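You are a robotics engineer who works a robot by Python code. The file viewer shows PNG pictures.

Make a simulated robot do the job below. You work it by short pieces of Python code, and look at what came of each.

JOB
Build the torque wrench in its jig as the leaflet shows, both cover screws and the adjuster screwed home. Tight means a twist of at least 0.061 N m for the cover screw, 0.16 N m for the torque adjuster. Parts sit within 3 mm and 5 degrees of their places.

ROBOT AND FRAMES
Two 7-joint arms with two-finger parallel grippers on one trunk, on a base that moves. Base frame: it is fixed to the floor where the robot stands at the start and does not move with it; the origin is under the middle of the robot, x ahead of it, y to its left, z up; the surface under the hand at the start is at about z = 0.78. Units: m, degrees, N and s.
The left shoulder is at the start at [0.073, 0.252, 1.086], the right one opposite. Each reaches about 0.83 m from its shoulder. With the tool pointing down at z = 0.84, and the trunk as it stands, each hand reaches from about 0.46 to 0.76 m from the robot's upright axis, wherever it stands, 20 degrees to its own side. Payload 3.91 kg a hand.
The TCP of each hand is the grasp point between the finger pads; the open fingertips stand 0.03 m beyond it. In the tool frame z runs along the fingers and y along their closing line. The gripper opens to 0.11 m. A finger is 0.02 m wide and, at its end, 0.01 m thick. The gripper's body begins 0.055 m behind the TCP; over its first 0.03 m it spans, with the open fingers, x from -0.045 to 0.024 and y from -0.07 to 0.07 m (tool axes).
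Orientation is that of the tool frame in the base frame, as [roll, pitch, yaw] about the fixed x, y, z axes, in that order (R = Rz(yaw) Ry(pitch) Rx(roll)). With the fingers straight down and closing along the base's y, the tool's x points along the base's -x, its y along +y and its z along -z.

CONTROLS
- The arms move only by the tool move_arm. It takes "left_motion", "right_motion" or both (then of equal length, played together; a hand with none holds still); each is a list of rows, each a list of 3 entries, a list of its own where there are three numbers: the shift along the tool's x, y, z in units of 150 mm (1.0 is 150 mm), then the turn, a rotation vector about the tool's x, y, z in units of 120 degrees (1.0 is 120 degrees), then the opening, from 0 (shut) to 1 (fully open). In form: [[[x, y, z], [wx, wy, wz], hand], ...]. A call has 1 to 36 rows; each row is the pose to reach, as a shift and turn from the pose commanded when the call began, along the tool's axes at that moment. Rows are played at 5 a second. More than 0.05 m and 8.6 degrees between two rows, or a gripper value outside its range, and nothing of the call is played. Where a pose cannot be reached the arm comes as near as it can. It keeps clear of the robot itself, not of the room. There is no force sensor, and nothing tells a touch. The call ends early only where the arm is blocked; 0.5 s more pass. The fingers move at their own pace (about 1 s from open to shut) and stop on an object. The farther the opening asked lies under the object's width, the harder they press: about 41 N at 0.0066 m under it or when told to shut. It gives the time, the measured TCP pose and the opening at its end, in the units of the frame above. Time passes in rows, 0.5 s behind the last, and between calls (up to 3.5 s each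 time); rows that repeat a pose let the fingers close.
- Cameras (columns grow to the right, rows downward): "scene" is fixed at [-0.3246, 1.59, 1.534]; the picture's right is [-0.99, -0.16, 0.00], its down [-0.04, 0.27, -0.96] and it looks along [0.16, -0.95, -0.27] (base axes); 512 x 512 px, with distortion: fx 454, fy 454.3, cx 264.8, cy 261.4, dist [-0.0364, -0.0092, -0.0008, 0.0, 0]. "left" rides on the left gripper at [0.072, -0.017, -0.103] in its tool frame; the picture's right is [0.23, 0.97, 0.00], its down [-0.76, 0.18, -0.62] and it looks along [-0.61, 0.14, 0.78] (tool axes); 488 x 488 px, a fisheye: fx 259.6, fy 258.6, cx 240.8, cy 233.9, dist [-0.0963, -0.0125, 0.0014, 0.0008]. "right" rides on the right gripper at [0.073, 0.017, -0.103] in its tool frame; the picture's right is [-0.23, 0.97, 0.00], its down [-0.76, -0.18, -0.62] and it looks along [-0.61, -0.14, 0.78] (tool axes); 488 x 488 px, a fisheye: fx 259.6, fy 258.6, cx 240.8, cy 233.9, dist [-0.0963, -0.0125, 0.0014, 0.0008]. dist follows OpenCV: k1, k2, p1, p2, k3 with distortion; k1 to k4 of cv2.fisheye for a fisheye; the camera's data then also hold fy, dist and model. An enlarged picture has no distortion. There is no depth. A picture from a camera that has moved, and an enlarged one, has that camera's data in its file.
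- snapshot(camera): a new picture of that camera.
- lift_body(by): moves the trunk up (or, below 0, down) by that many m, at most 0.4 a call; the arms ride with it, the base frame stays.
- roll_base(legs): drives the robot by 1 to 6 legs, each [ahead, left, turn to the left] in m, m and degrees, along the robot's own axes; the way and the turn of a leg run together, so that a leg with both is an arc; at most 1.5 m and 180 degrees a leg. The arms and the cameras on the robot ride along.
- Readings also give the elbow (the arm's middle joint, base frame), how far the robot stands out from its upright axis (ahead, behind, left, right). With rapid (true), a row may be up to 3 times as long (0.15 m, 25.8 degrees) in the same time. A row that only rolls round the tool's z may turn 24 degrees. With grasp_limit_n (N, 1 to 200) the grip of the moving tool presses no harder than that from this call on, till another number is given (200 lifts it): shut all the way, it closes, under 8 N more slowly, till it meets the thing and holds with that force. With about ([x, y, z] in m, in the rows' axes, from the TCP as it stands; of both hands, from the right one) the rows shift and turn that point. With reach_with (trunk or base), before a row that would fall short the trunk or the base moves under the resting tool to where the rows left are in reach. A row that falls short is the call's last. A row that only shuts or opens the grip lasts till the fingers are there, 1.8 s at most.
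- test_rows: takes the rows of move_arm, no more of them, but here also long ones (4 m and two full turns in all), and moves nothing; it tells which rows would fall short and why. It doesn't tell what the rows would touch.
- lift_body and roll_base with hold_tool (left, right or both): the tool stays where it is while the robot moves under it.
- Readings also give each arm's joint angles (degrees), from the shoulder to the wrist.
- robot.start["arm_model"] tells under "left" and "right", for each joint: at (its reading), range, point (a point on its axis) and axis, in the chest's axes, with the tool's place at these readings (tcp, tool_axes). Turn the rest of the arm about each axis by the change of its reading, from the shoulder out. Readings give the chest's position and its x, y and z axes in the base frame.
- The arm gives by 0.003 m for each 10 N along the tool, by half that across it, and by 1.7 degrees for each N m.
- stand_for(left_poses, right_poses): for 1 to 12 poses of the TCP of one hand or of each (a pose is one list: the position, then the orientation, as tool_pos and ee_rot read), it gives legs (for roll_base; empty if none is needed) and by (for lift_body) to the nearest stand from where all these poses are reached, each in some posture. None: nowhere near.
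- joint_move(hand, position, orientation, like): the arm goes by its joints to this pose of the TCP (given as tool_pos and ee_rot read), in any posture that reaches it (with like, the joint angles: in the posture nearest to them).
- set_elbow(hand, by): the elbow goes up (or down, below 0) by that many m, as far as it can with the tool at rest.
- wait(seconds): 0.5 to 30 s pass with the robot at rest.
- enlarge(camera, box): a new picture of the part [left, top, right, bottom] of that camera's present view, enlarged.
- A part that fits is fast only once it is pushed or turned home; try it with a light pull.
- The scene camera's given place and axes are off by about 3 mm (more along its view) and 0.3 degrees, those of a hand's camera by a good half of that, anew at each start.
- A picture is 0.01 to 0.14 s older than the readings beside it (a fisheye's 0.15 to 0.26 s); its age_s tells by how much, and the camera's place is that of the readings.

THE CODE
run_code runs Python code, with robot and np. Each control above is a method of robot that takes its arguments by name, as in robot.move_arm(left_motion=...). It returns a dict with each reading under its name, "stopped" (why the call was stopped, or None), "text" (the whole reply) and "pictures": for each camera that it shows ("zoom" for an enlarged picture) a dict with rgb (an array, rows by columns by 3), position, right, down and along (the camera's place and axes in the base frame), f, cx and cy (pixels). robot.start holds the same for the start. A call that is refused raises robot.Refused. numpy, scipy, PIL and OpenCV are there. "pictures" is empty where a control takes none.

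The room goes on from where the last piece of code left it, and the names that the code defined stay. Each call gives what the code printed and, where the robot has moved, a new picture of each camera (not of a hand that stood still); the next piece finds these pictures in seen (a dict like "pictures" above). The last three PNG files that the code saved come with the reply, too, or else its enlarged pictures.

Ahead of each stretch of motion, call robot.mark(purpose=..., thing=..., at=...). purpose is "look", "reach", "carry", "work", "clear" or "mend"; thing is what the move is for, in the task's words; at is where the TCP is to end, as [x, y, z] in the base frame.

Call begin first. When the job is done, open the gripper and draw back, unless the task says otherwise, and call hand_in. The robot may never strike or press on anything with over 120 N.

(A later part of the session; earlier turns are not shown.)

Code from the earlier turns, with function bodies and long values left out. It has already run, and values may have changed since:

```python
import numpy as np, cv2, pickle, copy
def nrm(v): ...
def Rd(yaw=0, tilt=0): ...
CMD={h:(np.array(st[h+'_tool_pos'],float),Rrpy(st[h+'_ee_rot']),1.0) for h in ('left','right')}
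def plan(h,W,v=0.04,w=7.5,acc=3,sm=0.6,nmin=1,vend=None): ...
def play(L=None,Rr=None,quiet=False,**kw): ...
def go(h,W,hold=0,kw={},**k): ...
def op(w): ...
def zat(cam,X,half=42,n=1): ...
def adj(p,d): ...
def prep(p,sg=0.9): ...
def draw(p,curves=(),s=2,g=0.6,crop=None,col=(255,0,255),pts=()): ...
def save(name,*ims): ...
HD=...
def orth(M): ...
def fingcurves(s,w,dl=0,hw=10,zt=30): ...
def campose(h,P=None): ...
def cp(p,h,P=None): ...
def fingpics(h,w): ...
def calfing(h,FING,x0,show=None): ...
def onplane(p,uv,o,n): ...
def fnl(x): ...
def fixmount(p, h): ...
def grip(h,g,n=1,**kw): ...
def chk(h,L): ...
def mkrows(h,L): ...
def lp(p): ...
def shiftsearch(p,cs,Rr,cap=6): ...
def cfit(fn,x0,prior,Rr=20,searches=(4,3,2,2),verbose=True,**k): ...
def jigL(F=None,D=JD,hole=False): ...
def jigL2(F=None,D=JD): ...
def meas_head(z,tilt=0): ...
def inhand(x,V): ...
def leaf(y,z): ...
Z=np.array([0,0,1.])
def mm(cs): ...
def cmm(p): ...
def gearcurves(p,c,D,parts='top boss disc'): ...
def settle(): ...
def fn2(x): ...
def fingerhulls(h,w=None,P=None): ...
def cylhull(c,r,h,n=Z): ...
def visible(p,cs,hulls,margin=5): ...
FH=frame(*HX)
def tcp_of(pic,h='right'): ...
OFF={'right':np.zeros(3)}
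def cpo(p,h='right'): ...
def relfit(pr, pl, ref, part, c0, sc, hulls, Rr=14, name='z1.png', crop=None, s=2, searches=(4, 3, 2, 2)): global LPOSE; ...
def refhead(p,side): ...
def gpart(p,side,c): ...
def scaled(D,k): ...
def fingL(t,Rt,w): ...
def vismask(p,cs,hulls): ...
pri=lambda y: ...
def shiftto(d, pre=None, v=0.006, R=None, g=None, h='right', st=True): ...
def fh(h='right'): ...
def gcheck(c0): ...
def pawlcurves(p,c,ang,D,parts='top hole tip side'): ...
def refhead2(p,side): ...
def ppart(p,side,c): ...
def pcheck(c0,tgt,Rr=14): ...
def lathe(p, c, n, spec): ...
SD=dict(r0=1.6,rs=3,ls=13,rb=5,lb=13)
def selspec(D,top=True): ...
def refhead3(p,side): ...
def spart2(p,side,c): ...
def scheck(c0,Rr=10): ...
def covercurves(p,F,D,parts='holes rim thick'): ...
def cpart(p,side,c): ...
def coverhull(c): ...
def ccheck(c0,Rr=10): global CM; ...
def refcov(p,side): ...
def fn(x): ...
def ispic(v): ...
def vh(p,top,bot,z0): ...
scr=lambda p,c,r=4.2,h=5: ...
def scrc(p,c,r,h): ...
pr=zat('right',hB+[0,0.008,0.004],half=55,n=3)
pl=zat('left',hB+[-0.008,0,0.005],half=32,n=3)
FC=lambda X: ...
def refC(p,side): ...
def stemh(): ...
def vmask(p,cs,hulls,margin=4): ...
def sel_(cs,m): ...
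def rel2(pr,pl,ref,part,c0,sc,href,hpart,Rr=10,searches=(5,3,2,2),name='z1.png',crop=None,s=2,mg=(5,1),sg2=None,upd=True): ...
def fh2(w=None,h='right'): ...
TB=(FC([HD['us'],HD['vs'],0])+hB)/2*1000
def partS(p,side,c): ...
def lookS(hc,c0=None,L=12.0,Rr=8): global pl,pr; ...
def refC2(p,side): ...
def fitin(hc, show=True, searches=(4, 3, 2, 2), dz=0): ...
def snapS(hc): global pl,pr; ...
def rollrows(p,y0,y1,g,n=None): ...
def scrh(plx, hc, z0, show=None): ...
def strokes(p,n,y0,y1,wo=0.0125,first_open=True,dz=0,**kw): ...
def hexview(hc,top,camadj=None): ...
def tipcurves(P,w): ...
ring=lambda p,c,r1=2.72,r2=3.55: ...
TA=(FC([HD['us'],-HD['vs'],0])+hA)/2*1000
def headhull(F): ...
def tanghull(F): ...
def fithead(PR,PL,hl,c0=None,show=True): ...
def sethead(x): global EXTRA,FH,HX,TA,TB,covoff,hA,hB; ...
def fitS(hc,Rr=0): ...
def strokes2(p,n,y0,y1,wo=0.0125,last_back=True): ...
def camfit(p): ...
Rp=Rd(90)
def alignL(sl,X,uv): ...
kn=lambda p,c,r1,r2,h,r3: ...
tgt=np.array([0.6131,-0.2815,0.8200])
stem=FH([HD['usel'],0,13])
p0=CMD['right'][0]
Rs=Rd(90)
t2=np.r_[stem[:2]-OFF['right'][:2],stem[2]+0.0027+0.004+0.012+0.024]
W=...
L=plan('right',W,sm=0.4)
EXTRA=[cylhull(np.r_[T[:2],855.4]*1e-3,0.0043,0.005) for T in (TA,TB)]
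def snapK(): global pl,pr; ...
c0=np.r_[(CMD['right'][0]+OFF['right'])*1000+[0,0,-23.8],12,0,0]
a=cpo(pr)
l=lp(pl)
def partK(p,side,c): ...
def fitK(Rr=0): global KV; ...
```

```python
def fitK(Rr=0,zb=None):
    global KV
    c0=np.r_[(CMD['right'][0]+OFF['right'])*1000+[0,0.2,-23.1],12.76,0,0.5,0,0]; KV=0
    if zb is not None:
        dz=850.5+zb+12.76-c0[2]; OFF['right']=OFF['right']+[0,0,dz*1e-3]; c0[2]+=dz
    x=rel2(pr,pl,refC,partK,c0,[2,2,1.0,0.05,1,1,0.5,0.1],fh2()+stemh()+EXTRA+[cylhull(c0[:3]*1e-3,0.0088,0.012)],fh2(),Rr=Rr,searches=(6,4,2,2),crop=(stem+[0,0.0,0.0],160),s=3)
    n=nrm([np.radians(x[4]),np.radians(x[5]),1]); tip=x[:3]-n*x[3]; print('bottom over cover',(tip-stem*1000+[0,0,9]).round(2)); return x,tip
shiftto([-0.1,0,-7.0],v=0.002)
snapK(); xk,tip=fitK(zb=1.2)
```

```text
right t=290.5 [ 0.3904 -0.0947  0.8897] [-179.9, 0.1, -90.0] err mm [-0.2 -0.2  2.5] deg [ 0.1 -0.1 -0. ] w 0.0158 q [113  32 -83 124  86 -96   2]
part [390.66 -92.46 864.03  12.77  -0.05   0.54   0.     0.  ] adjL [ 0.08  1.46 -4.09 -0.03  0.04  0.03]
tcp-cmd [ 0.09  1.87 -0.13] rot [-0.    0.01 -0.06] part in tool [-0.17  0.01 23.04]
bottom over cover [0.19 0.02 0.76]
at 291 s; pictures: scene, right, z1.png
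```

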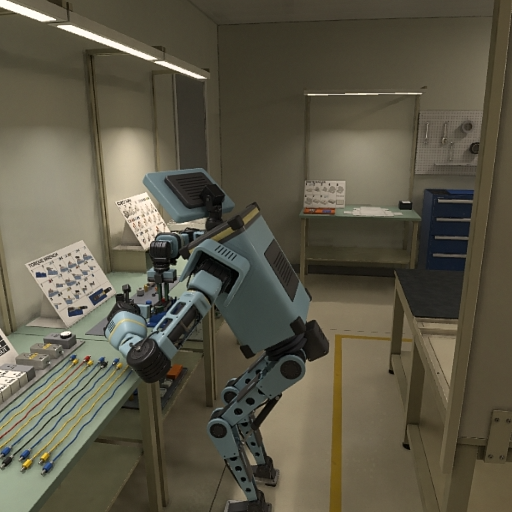

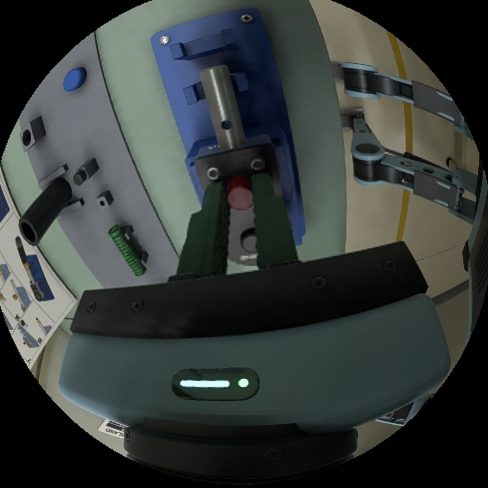

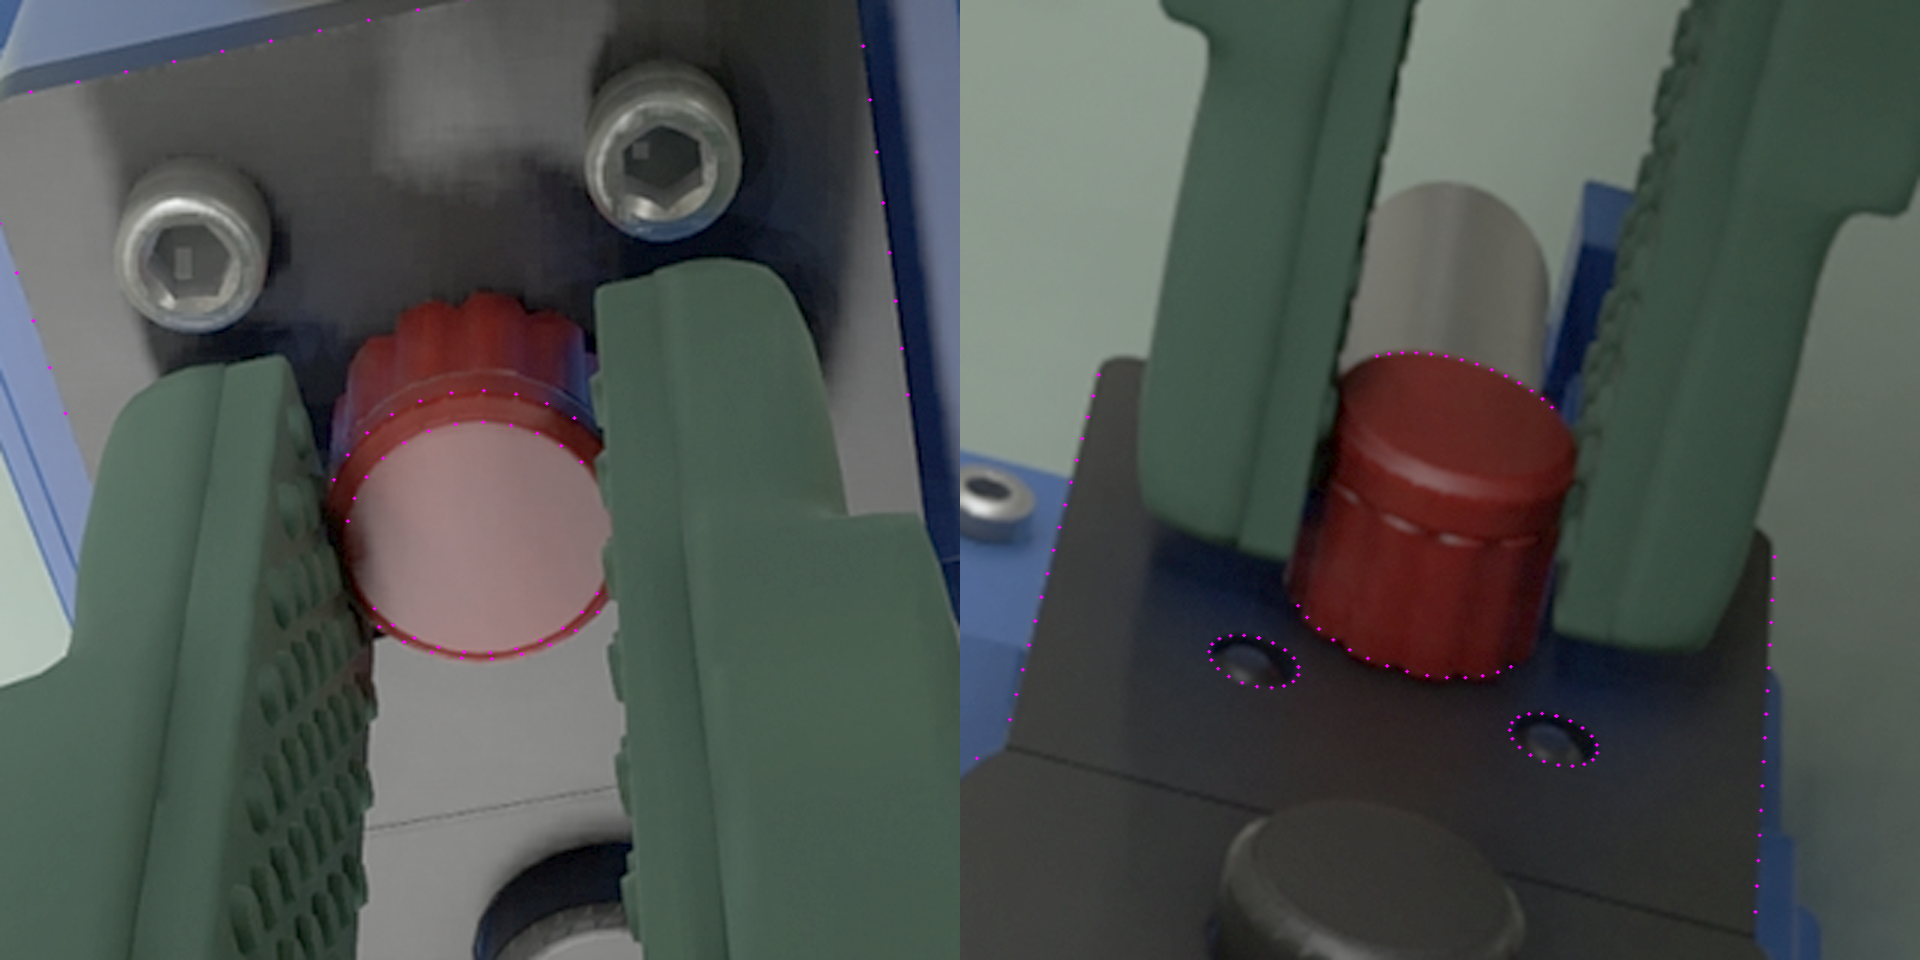

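```python
shiftto([0,0,-4.0],v=0.002)
snapK(); xk,tip=fitK(zb=0.6)
```

```text
right t=291.9 [ 0.3903 -0.0946  0.8896] [-179.7, 0.2, -90.0] err mm [-0.3 -0.1  6.4] deg [ 0.2 -0.3 -0. ] w 0.0158 q [113  32 -83 124  86 -96   2]
part [390.68 -92.38 863.96  12.77  -0.03   0.57  -0.     0.  ] adjL [ 0.4   1.48 -4.17 -0.03  0.05  0.04]
tcp-cmd [0.1  1.92 3.85] rot [ 0.   -0.   -0.06] part in tool [-0.19  0.   23.09]
bottom over cover [0.2  0.09 0.69]
at 292 s; pictures: scene, z1.png
```

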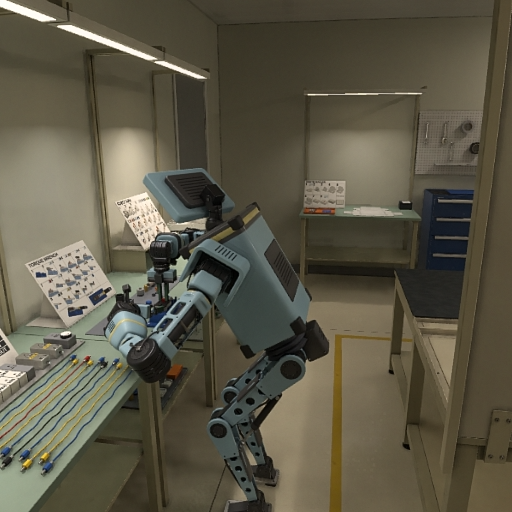

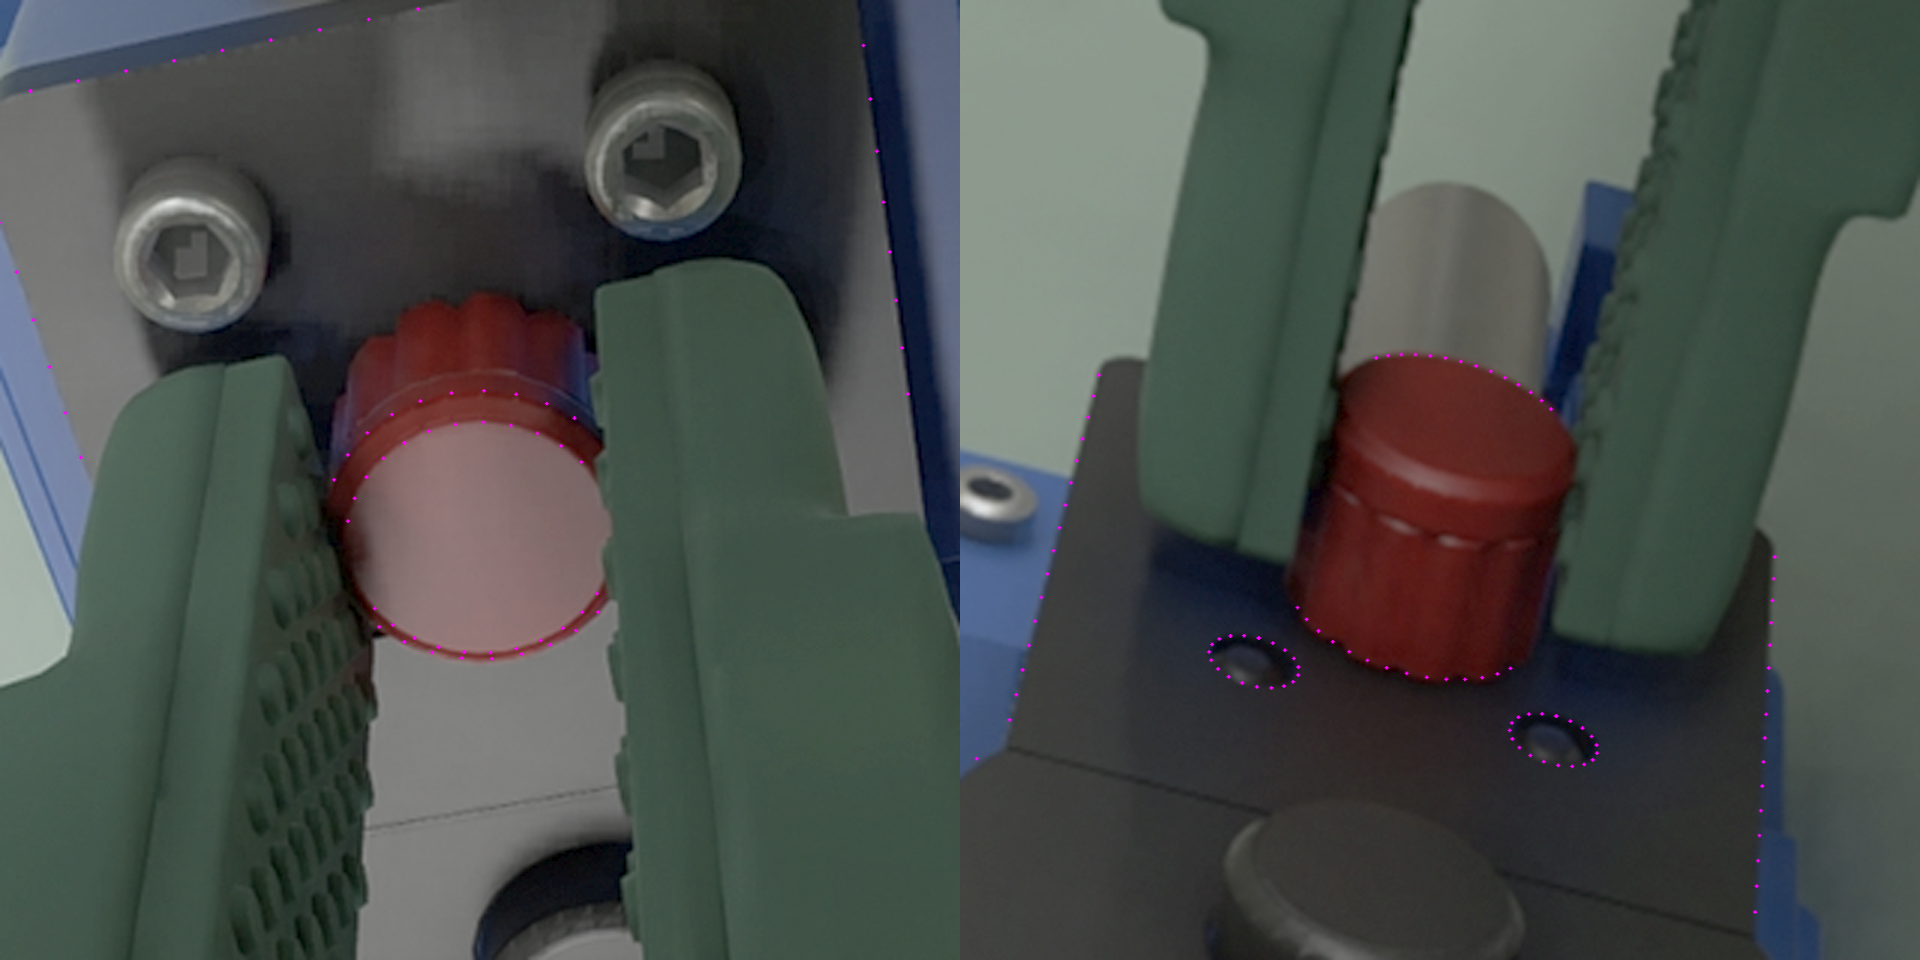

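```python
plK0=pl
shiftto([0,0,8.8],v=0.003)
snapK(); xk,tip=fitK(zb=1.2)
save('z2.png',draw(lp(plK0),s=2),draw(lp(pl),s=2))
```

```text
right t=293.5 [ 0.3907 -0.095   0.8903] [-179.9, 0.1, -90.0] err mm [ 0.1 -0.5 -1.7] deg [ 0.1 -0.1 -0. ] w 0.0158 q [113  32 -83 124  86 -96   2]
part [390.65 -92.54 865.09  12.77   0.01   0.74   0.     0.  ] adjL [-0.27  1.35 -4.33 -0.03  0.03  0.03]
tcp-cmd [ 0.03  1.75 -3.68] rot [ 0.    0.01 -0.08] part in tool [-0.2  -0.05 23.22]
bottom over cover [ 0.17 -0.11  1.82]
at 294 s; pictures: scene, z1.png, z2.png
```

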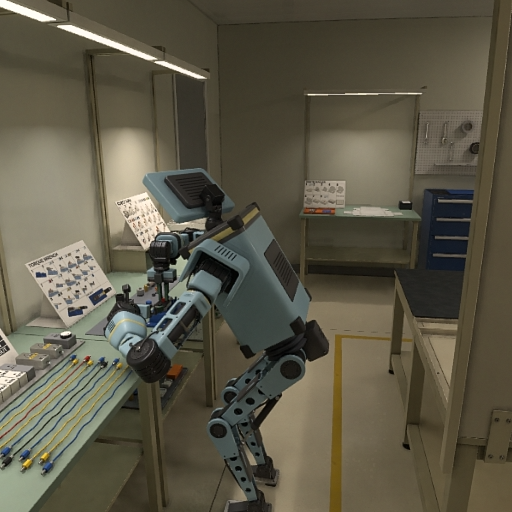

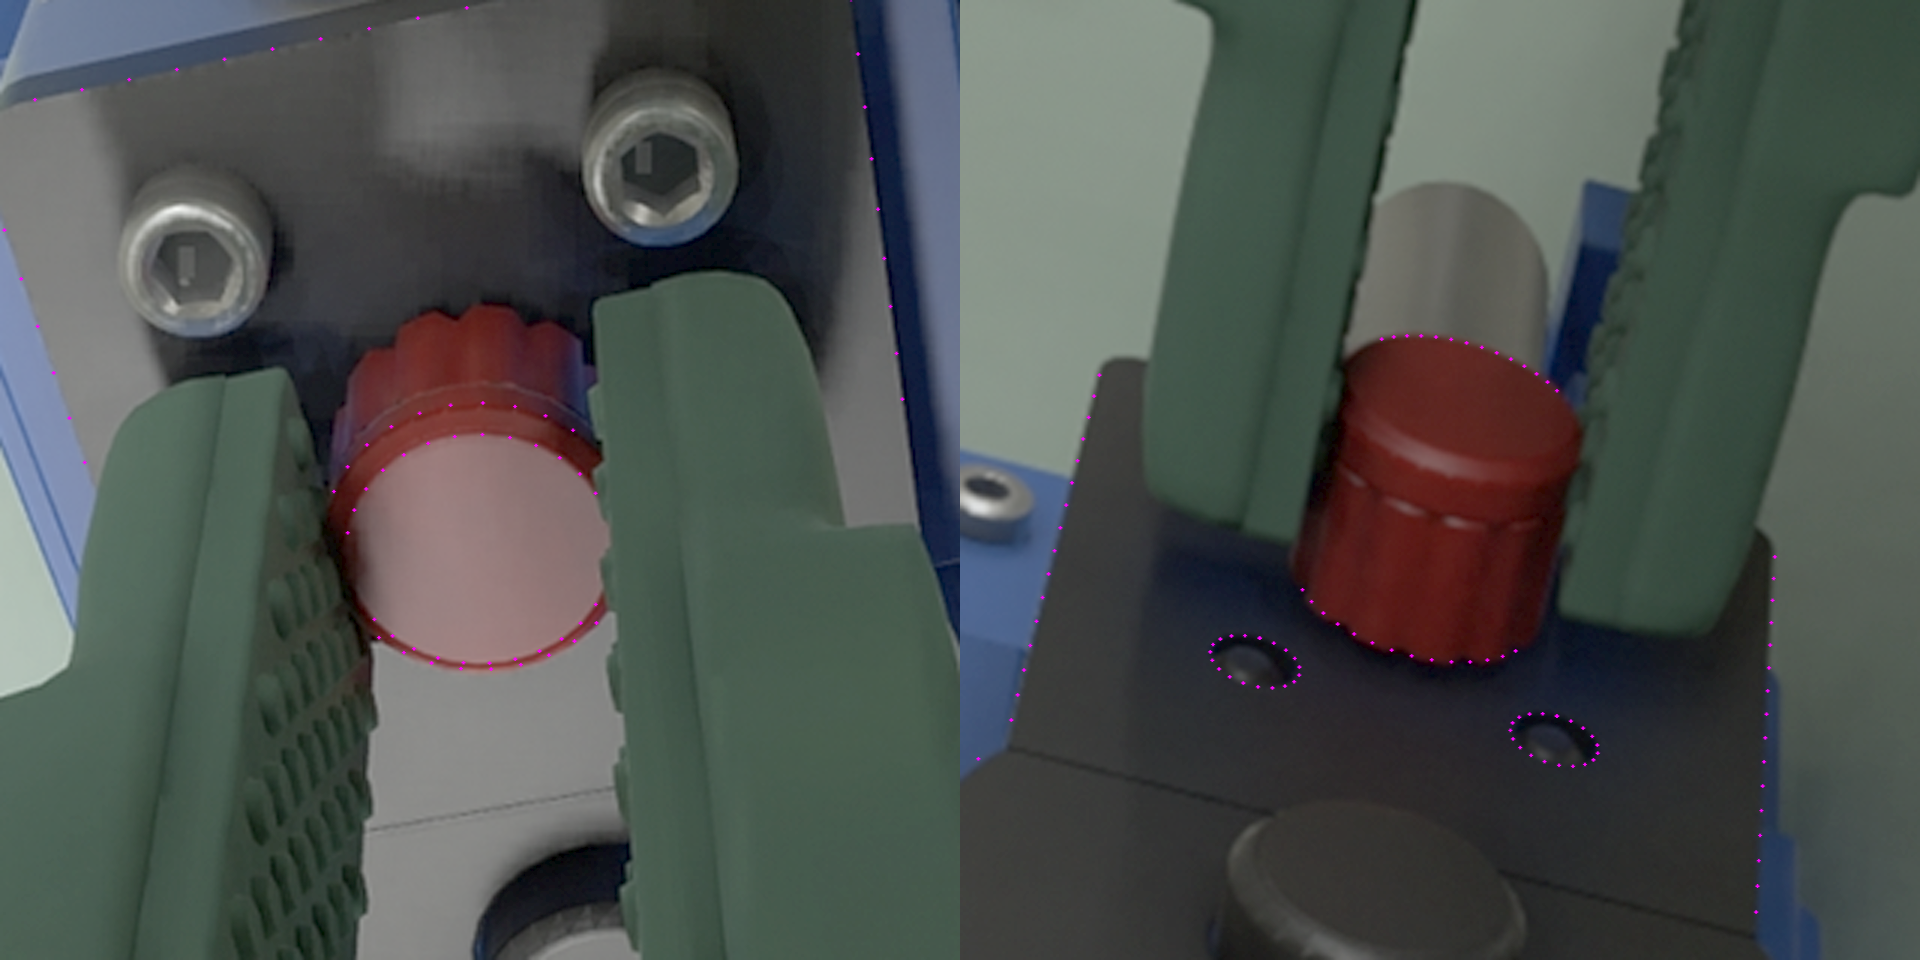

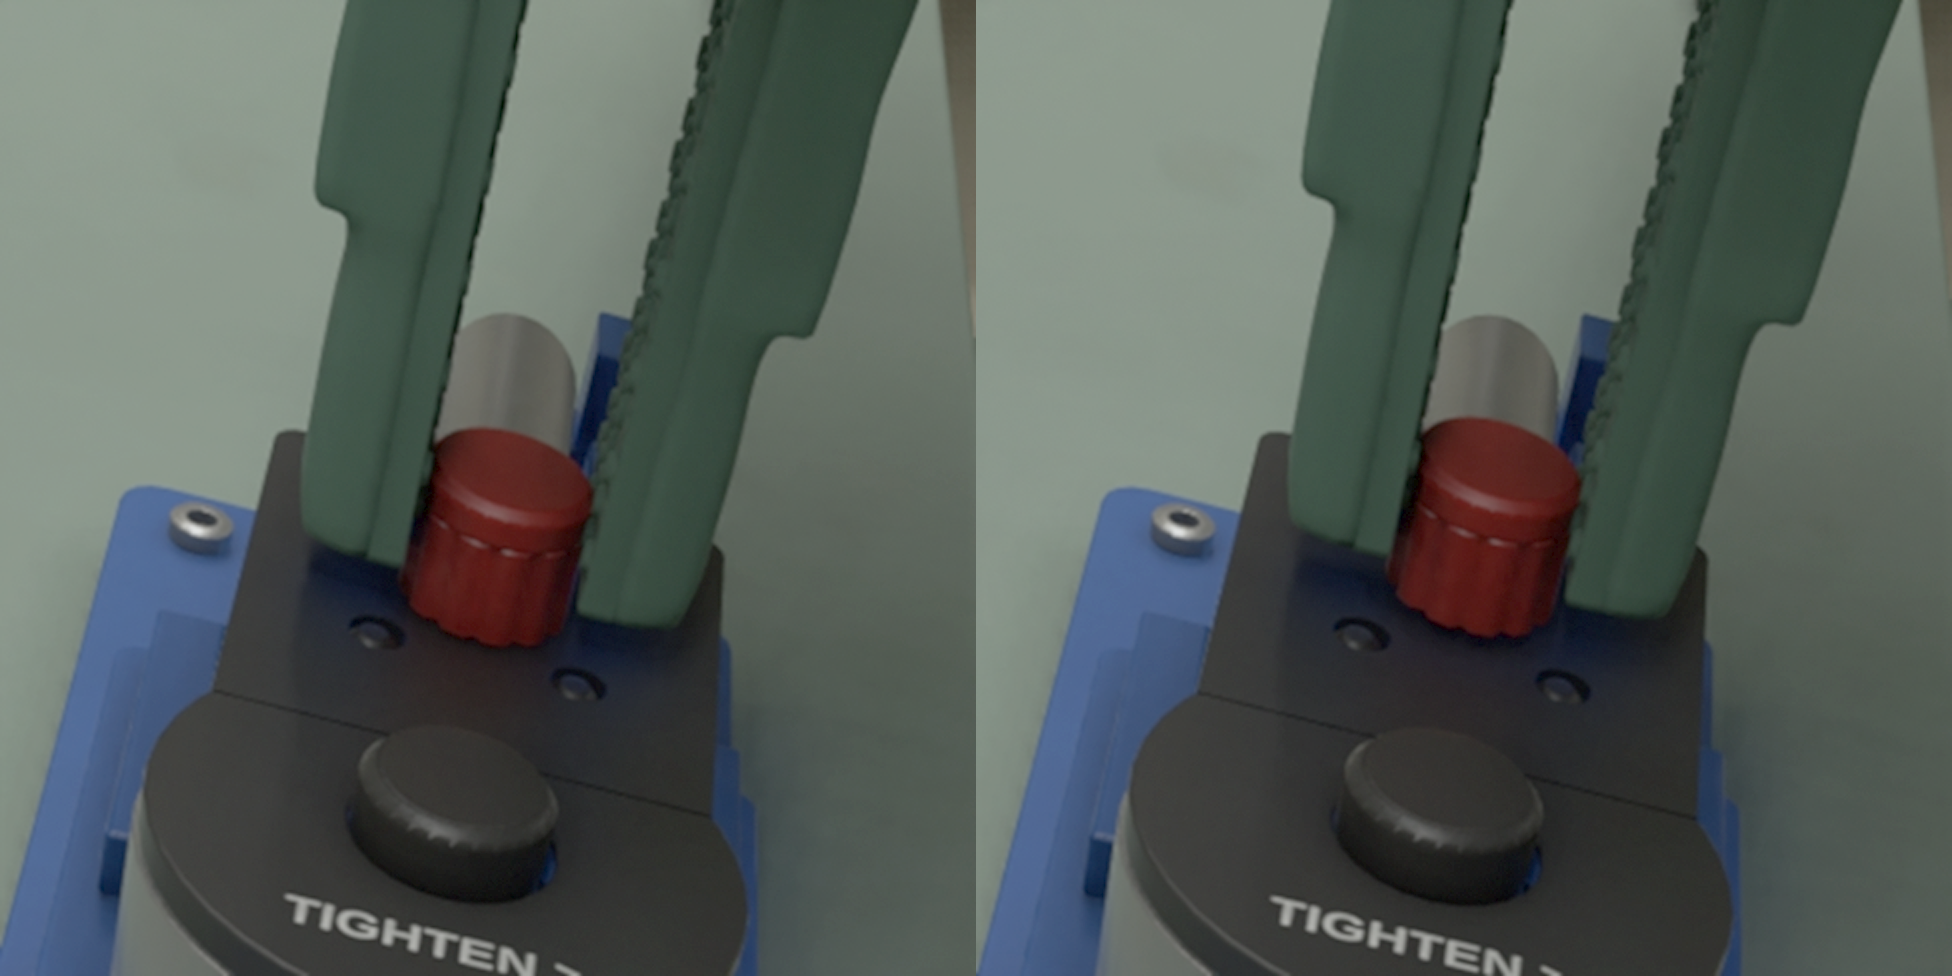

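```python
print(SD)
plK1=pl
shiftto([0,0,1.6],v=0.002)
snapK(); xk,tip=fitK(zb=2.4)
save('z2.png',draw(lp(plK1),s=2),draw(lp(pl),s=2))
```

```text
{'r0': np.float64(1.50748528964924), 'rs': np.float64(2.9892749692135627), 'ls': np.float64(13.544758923897351), 'rb': np.float64(4.904112414892797), 'lb': np.float64(13.169117662113877)}
right t=294.7 [ 0.3905 -0.0941  0.8939] [-179.8, 0.2, -90.0] err mm [-0.1  0.4  0.3] deg [ 0.2 -0.2 -0. ] w 0.0158 q [114  32 -83 124  87 -96   2]
part [390.37 -91.51 866.1   12.76  -0.04  -0.7   -0.    -0.  ] adjL [-0.21  1.53 -4.3  -0.03  0.03  0.04]
tcp-cmd [-0.48  1.82 -2.75] rot [-0.    0.01 -0.08] part in tool [-1.17 -0.27 24.75]
bottom over cover [-0.1   1.24  2.84]
at 295 s; pictures: scene, z1.png, z2.png
```

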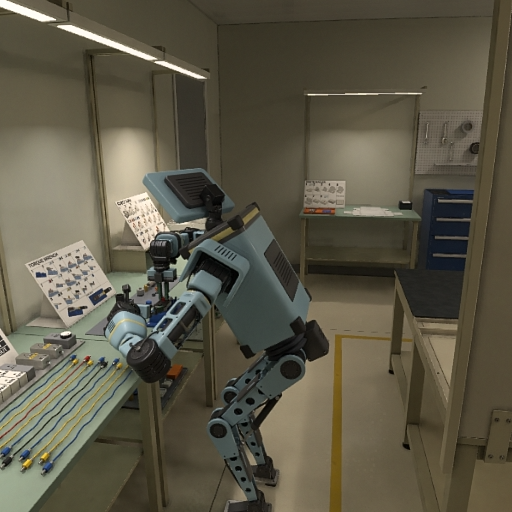

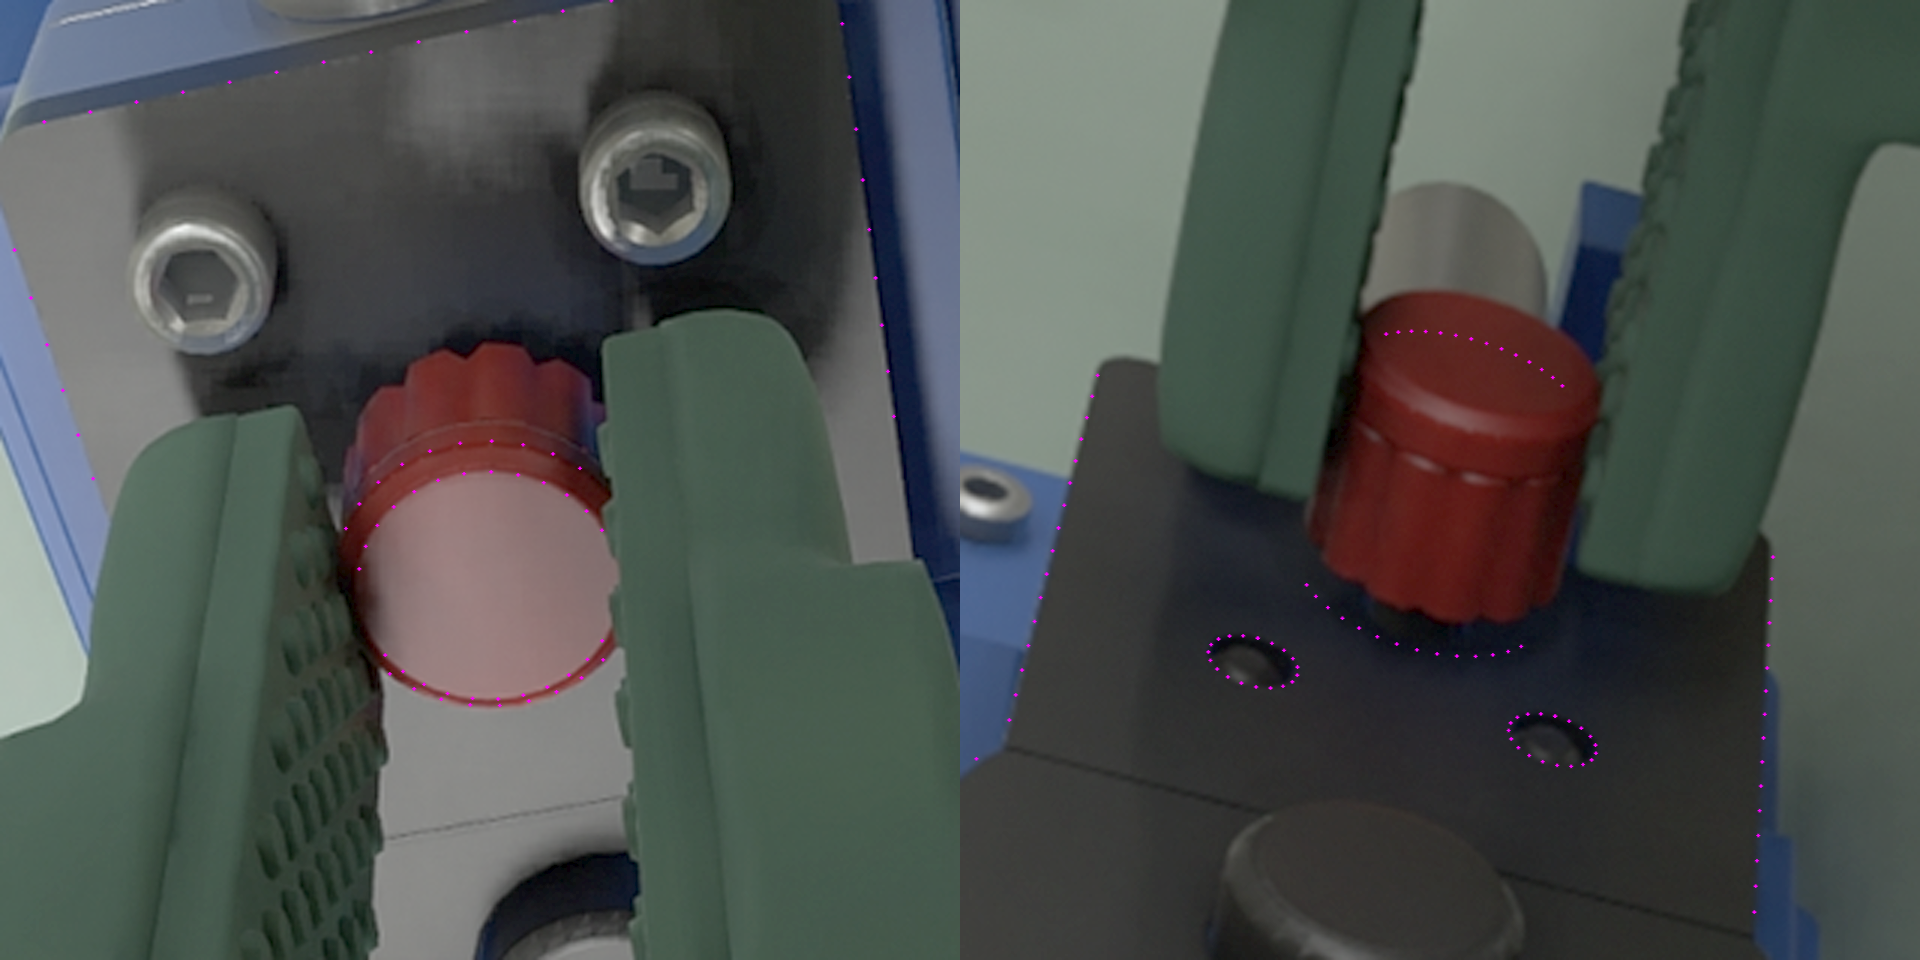

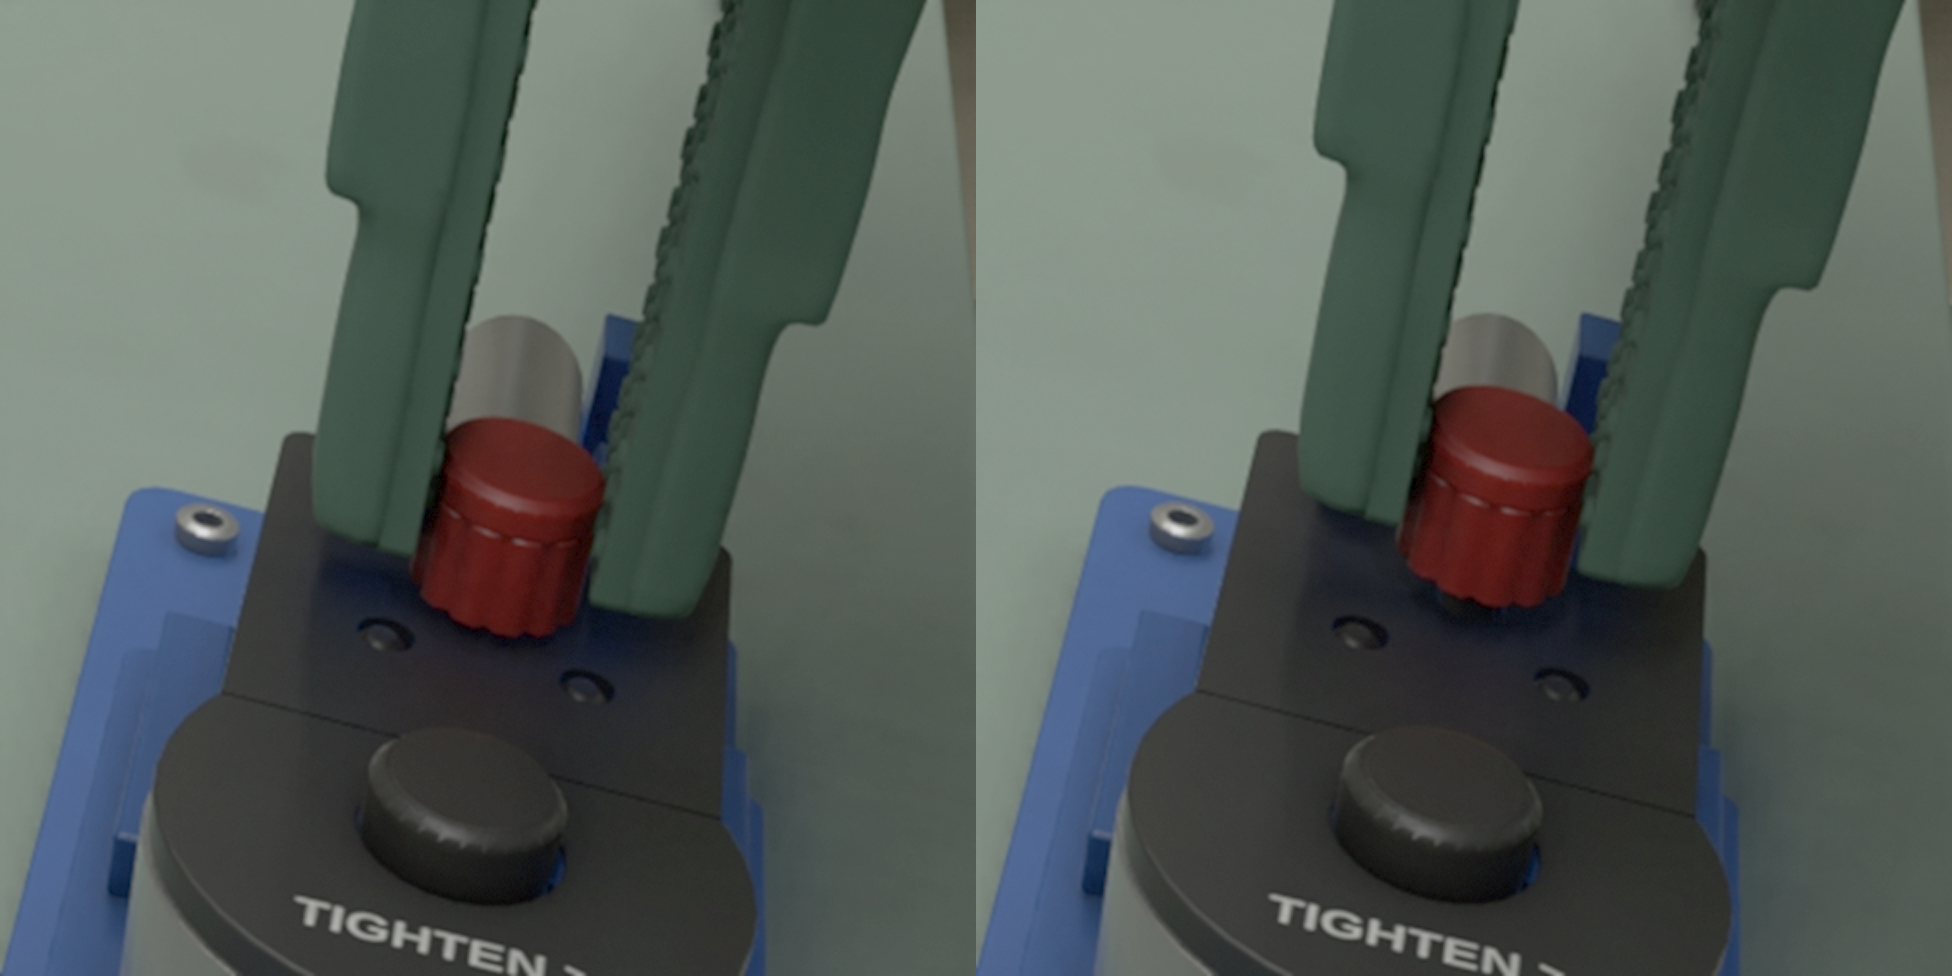

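```python
xk,tip=fitK(zb=4.7)
l=adj(lp(pl),[-0.21,1.53,-4.3,-0.03,0.03,0.04]); l['_g']=prep(pl)
cs=lathe(l,xk[:3],Z,[('near',d,8.45,60) for d in (1.2,4.0,12.76)])
save('z2.png',draw(l,cs,s=8,crop=(xk[:3]*1e-3-[0,0,0.007],62)),draw(l,s=8,crop=(xk[:3]*1e-3-[0,0,0.007],62)))
```

```text
part [390.07 -92.58 868.06  12.77  -0.03   0.68   0.     0.  ] adjL [-0.2   1.46 -4.16 -0.03  0.03  0.04]
tcp-cmd [-0.49  1.78 -2.6 ] rot [-0.01  0.01 -0.09] part in tool [-0.14  0.01 22.95]
bottom over cover [-0.4  -0.13  4.78]
at 295 s; pictures: z1.png, z2.png
```

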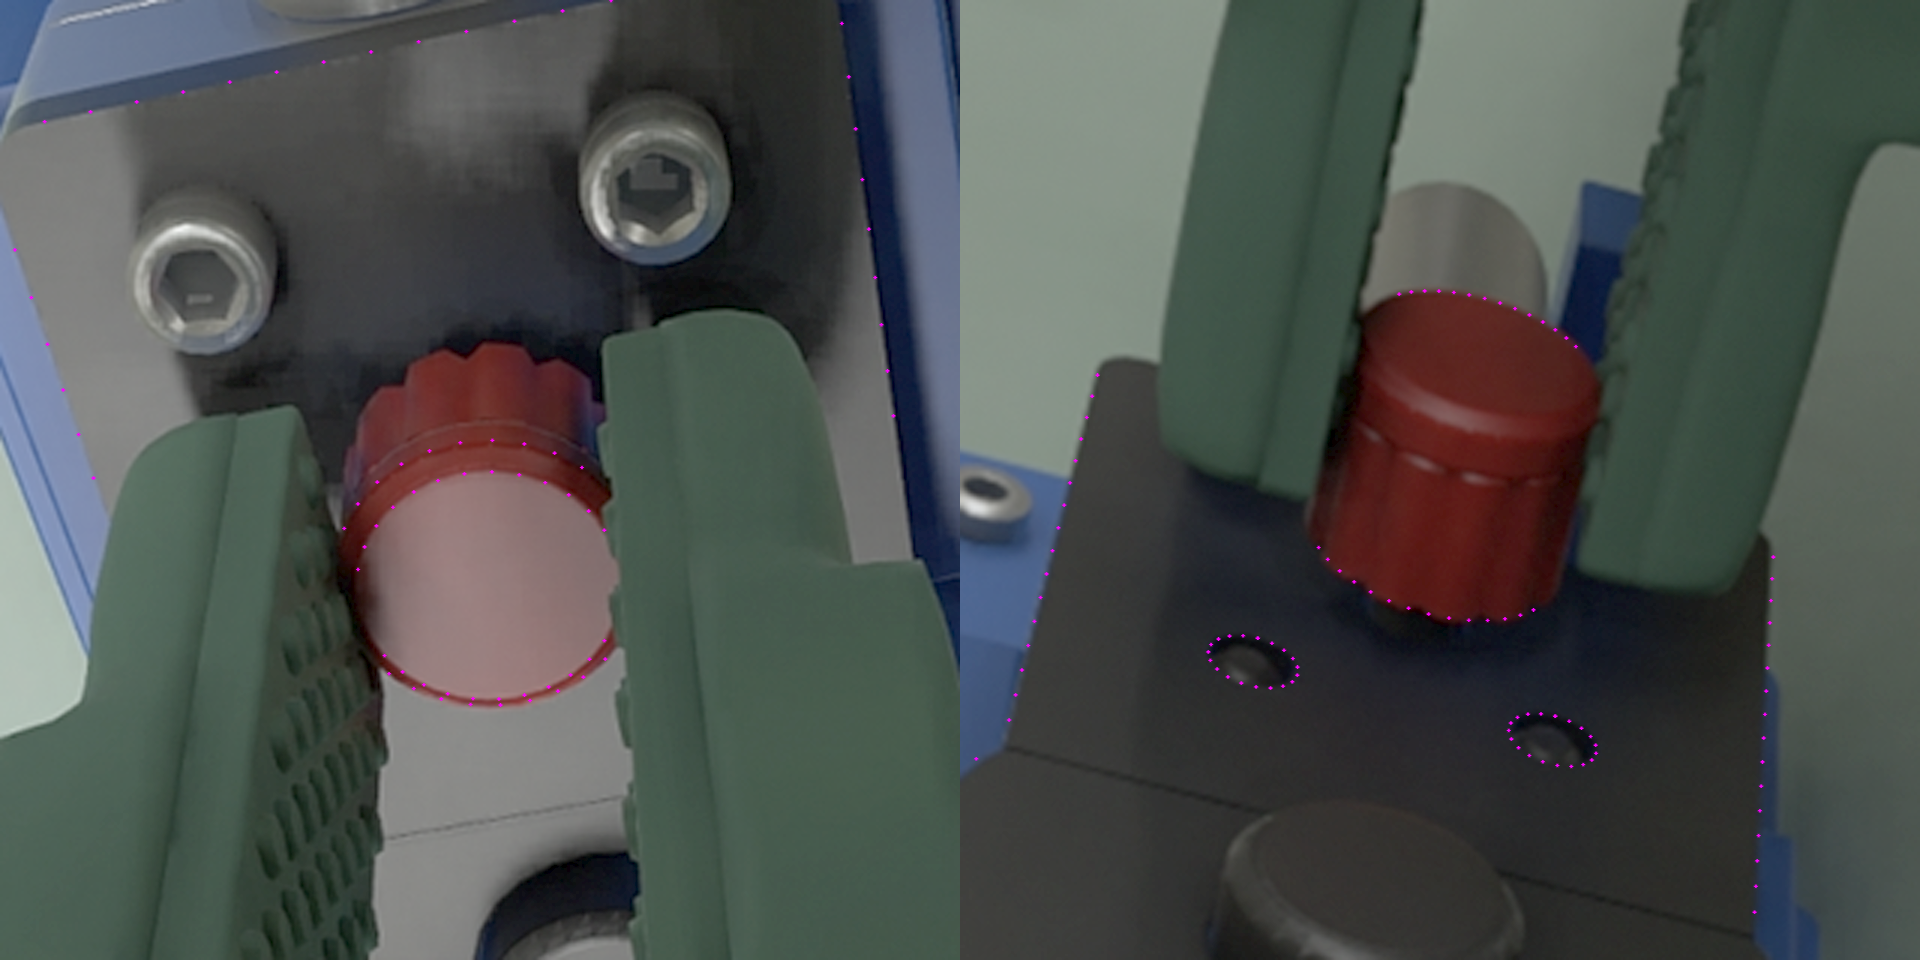

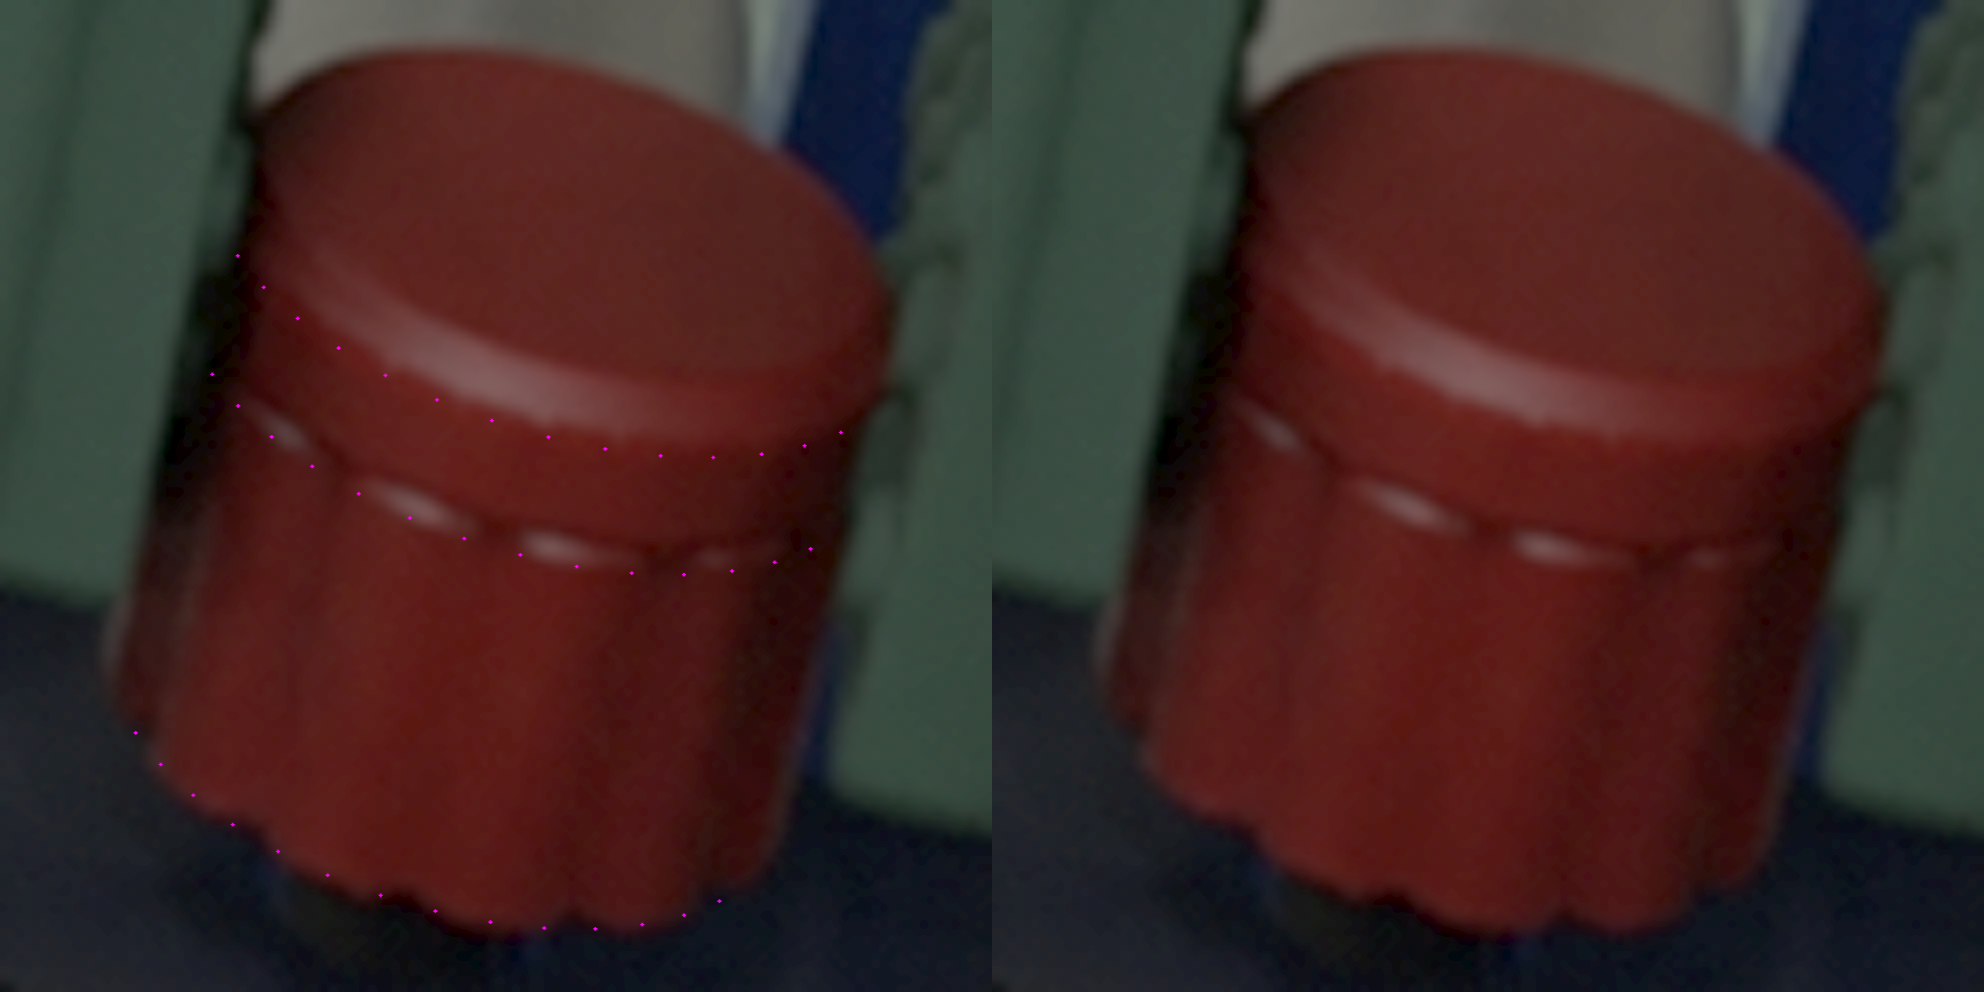

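```python
robot.mark(purpose='mend',thing='red knob',at=list(CMD['right'][0]+[0,0,-0.008]))
p0=CMD['right'][0]
go('right',[(p0+[0.0003,0,0.0055],Rs,0,0.003)])
go('right',[(p0+[0.0003,0,-0.0030],Rs,0,0.0025)]); settle()
snapK(); xk,tip=fitK(zb=2.0)
```

```text
right t=296.2 [ 0.3912 -0.0943  0.8995] [-179.8, 0.1, -90.0] err mm [0.3 0.2 0.4] deg [ 0.1 -0.2 -0. ] w 0.0158 q [114  32 -82 124  88 -97   2]
right t=297.8 [ 0.3912 -0.093   0.8921] [-179.8, 0.1, -90.0] err mm [0.3 1.5 1.5] deg [ 0.1 -0.2 -0. ] w 0.0158 q [114  32 -84 124  86 -95   2]
part [390.97 -92.17 865.19  12.77  -0.     0.65  -0.    -0.  ] adjL [-0.14  1.52 -4.04 -0.03  0.04  0.04]
tcp-cmd [ 0.08  2.12 -2.34] rot [ 0.01 -0.   -0.09] part in tool [-0.2   0.   23.08]
bottom over cover [0.49 0.28 1.92]
at 298 s; pictures: scene, z1.png
```

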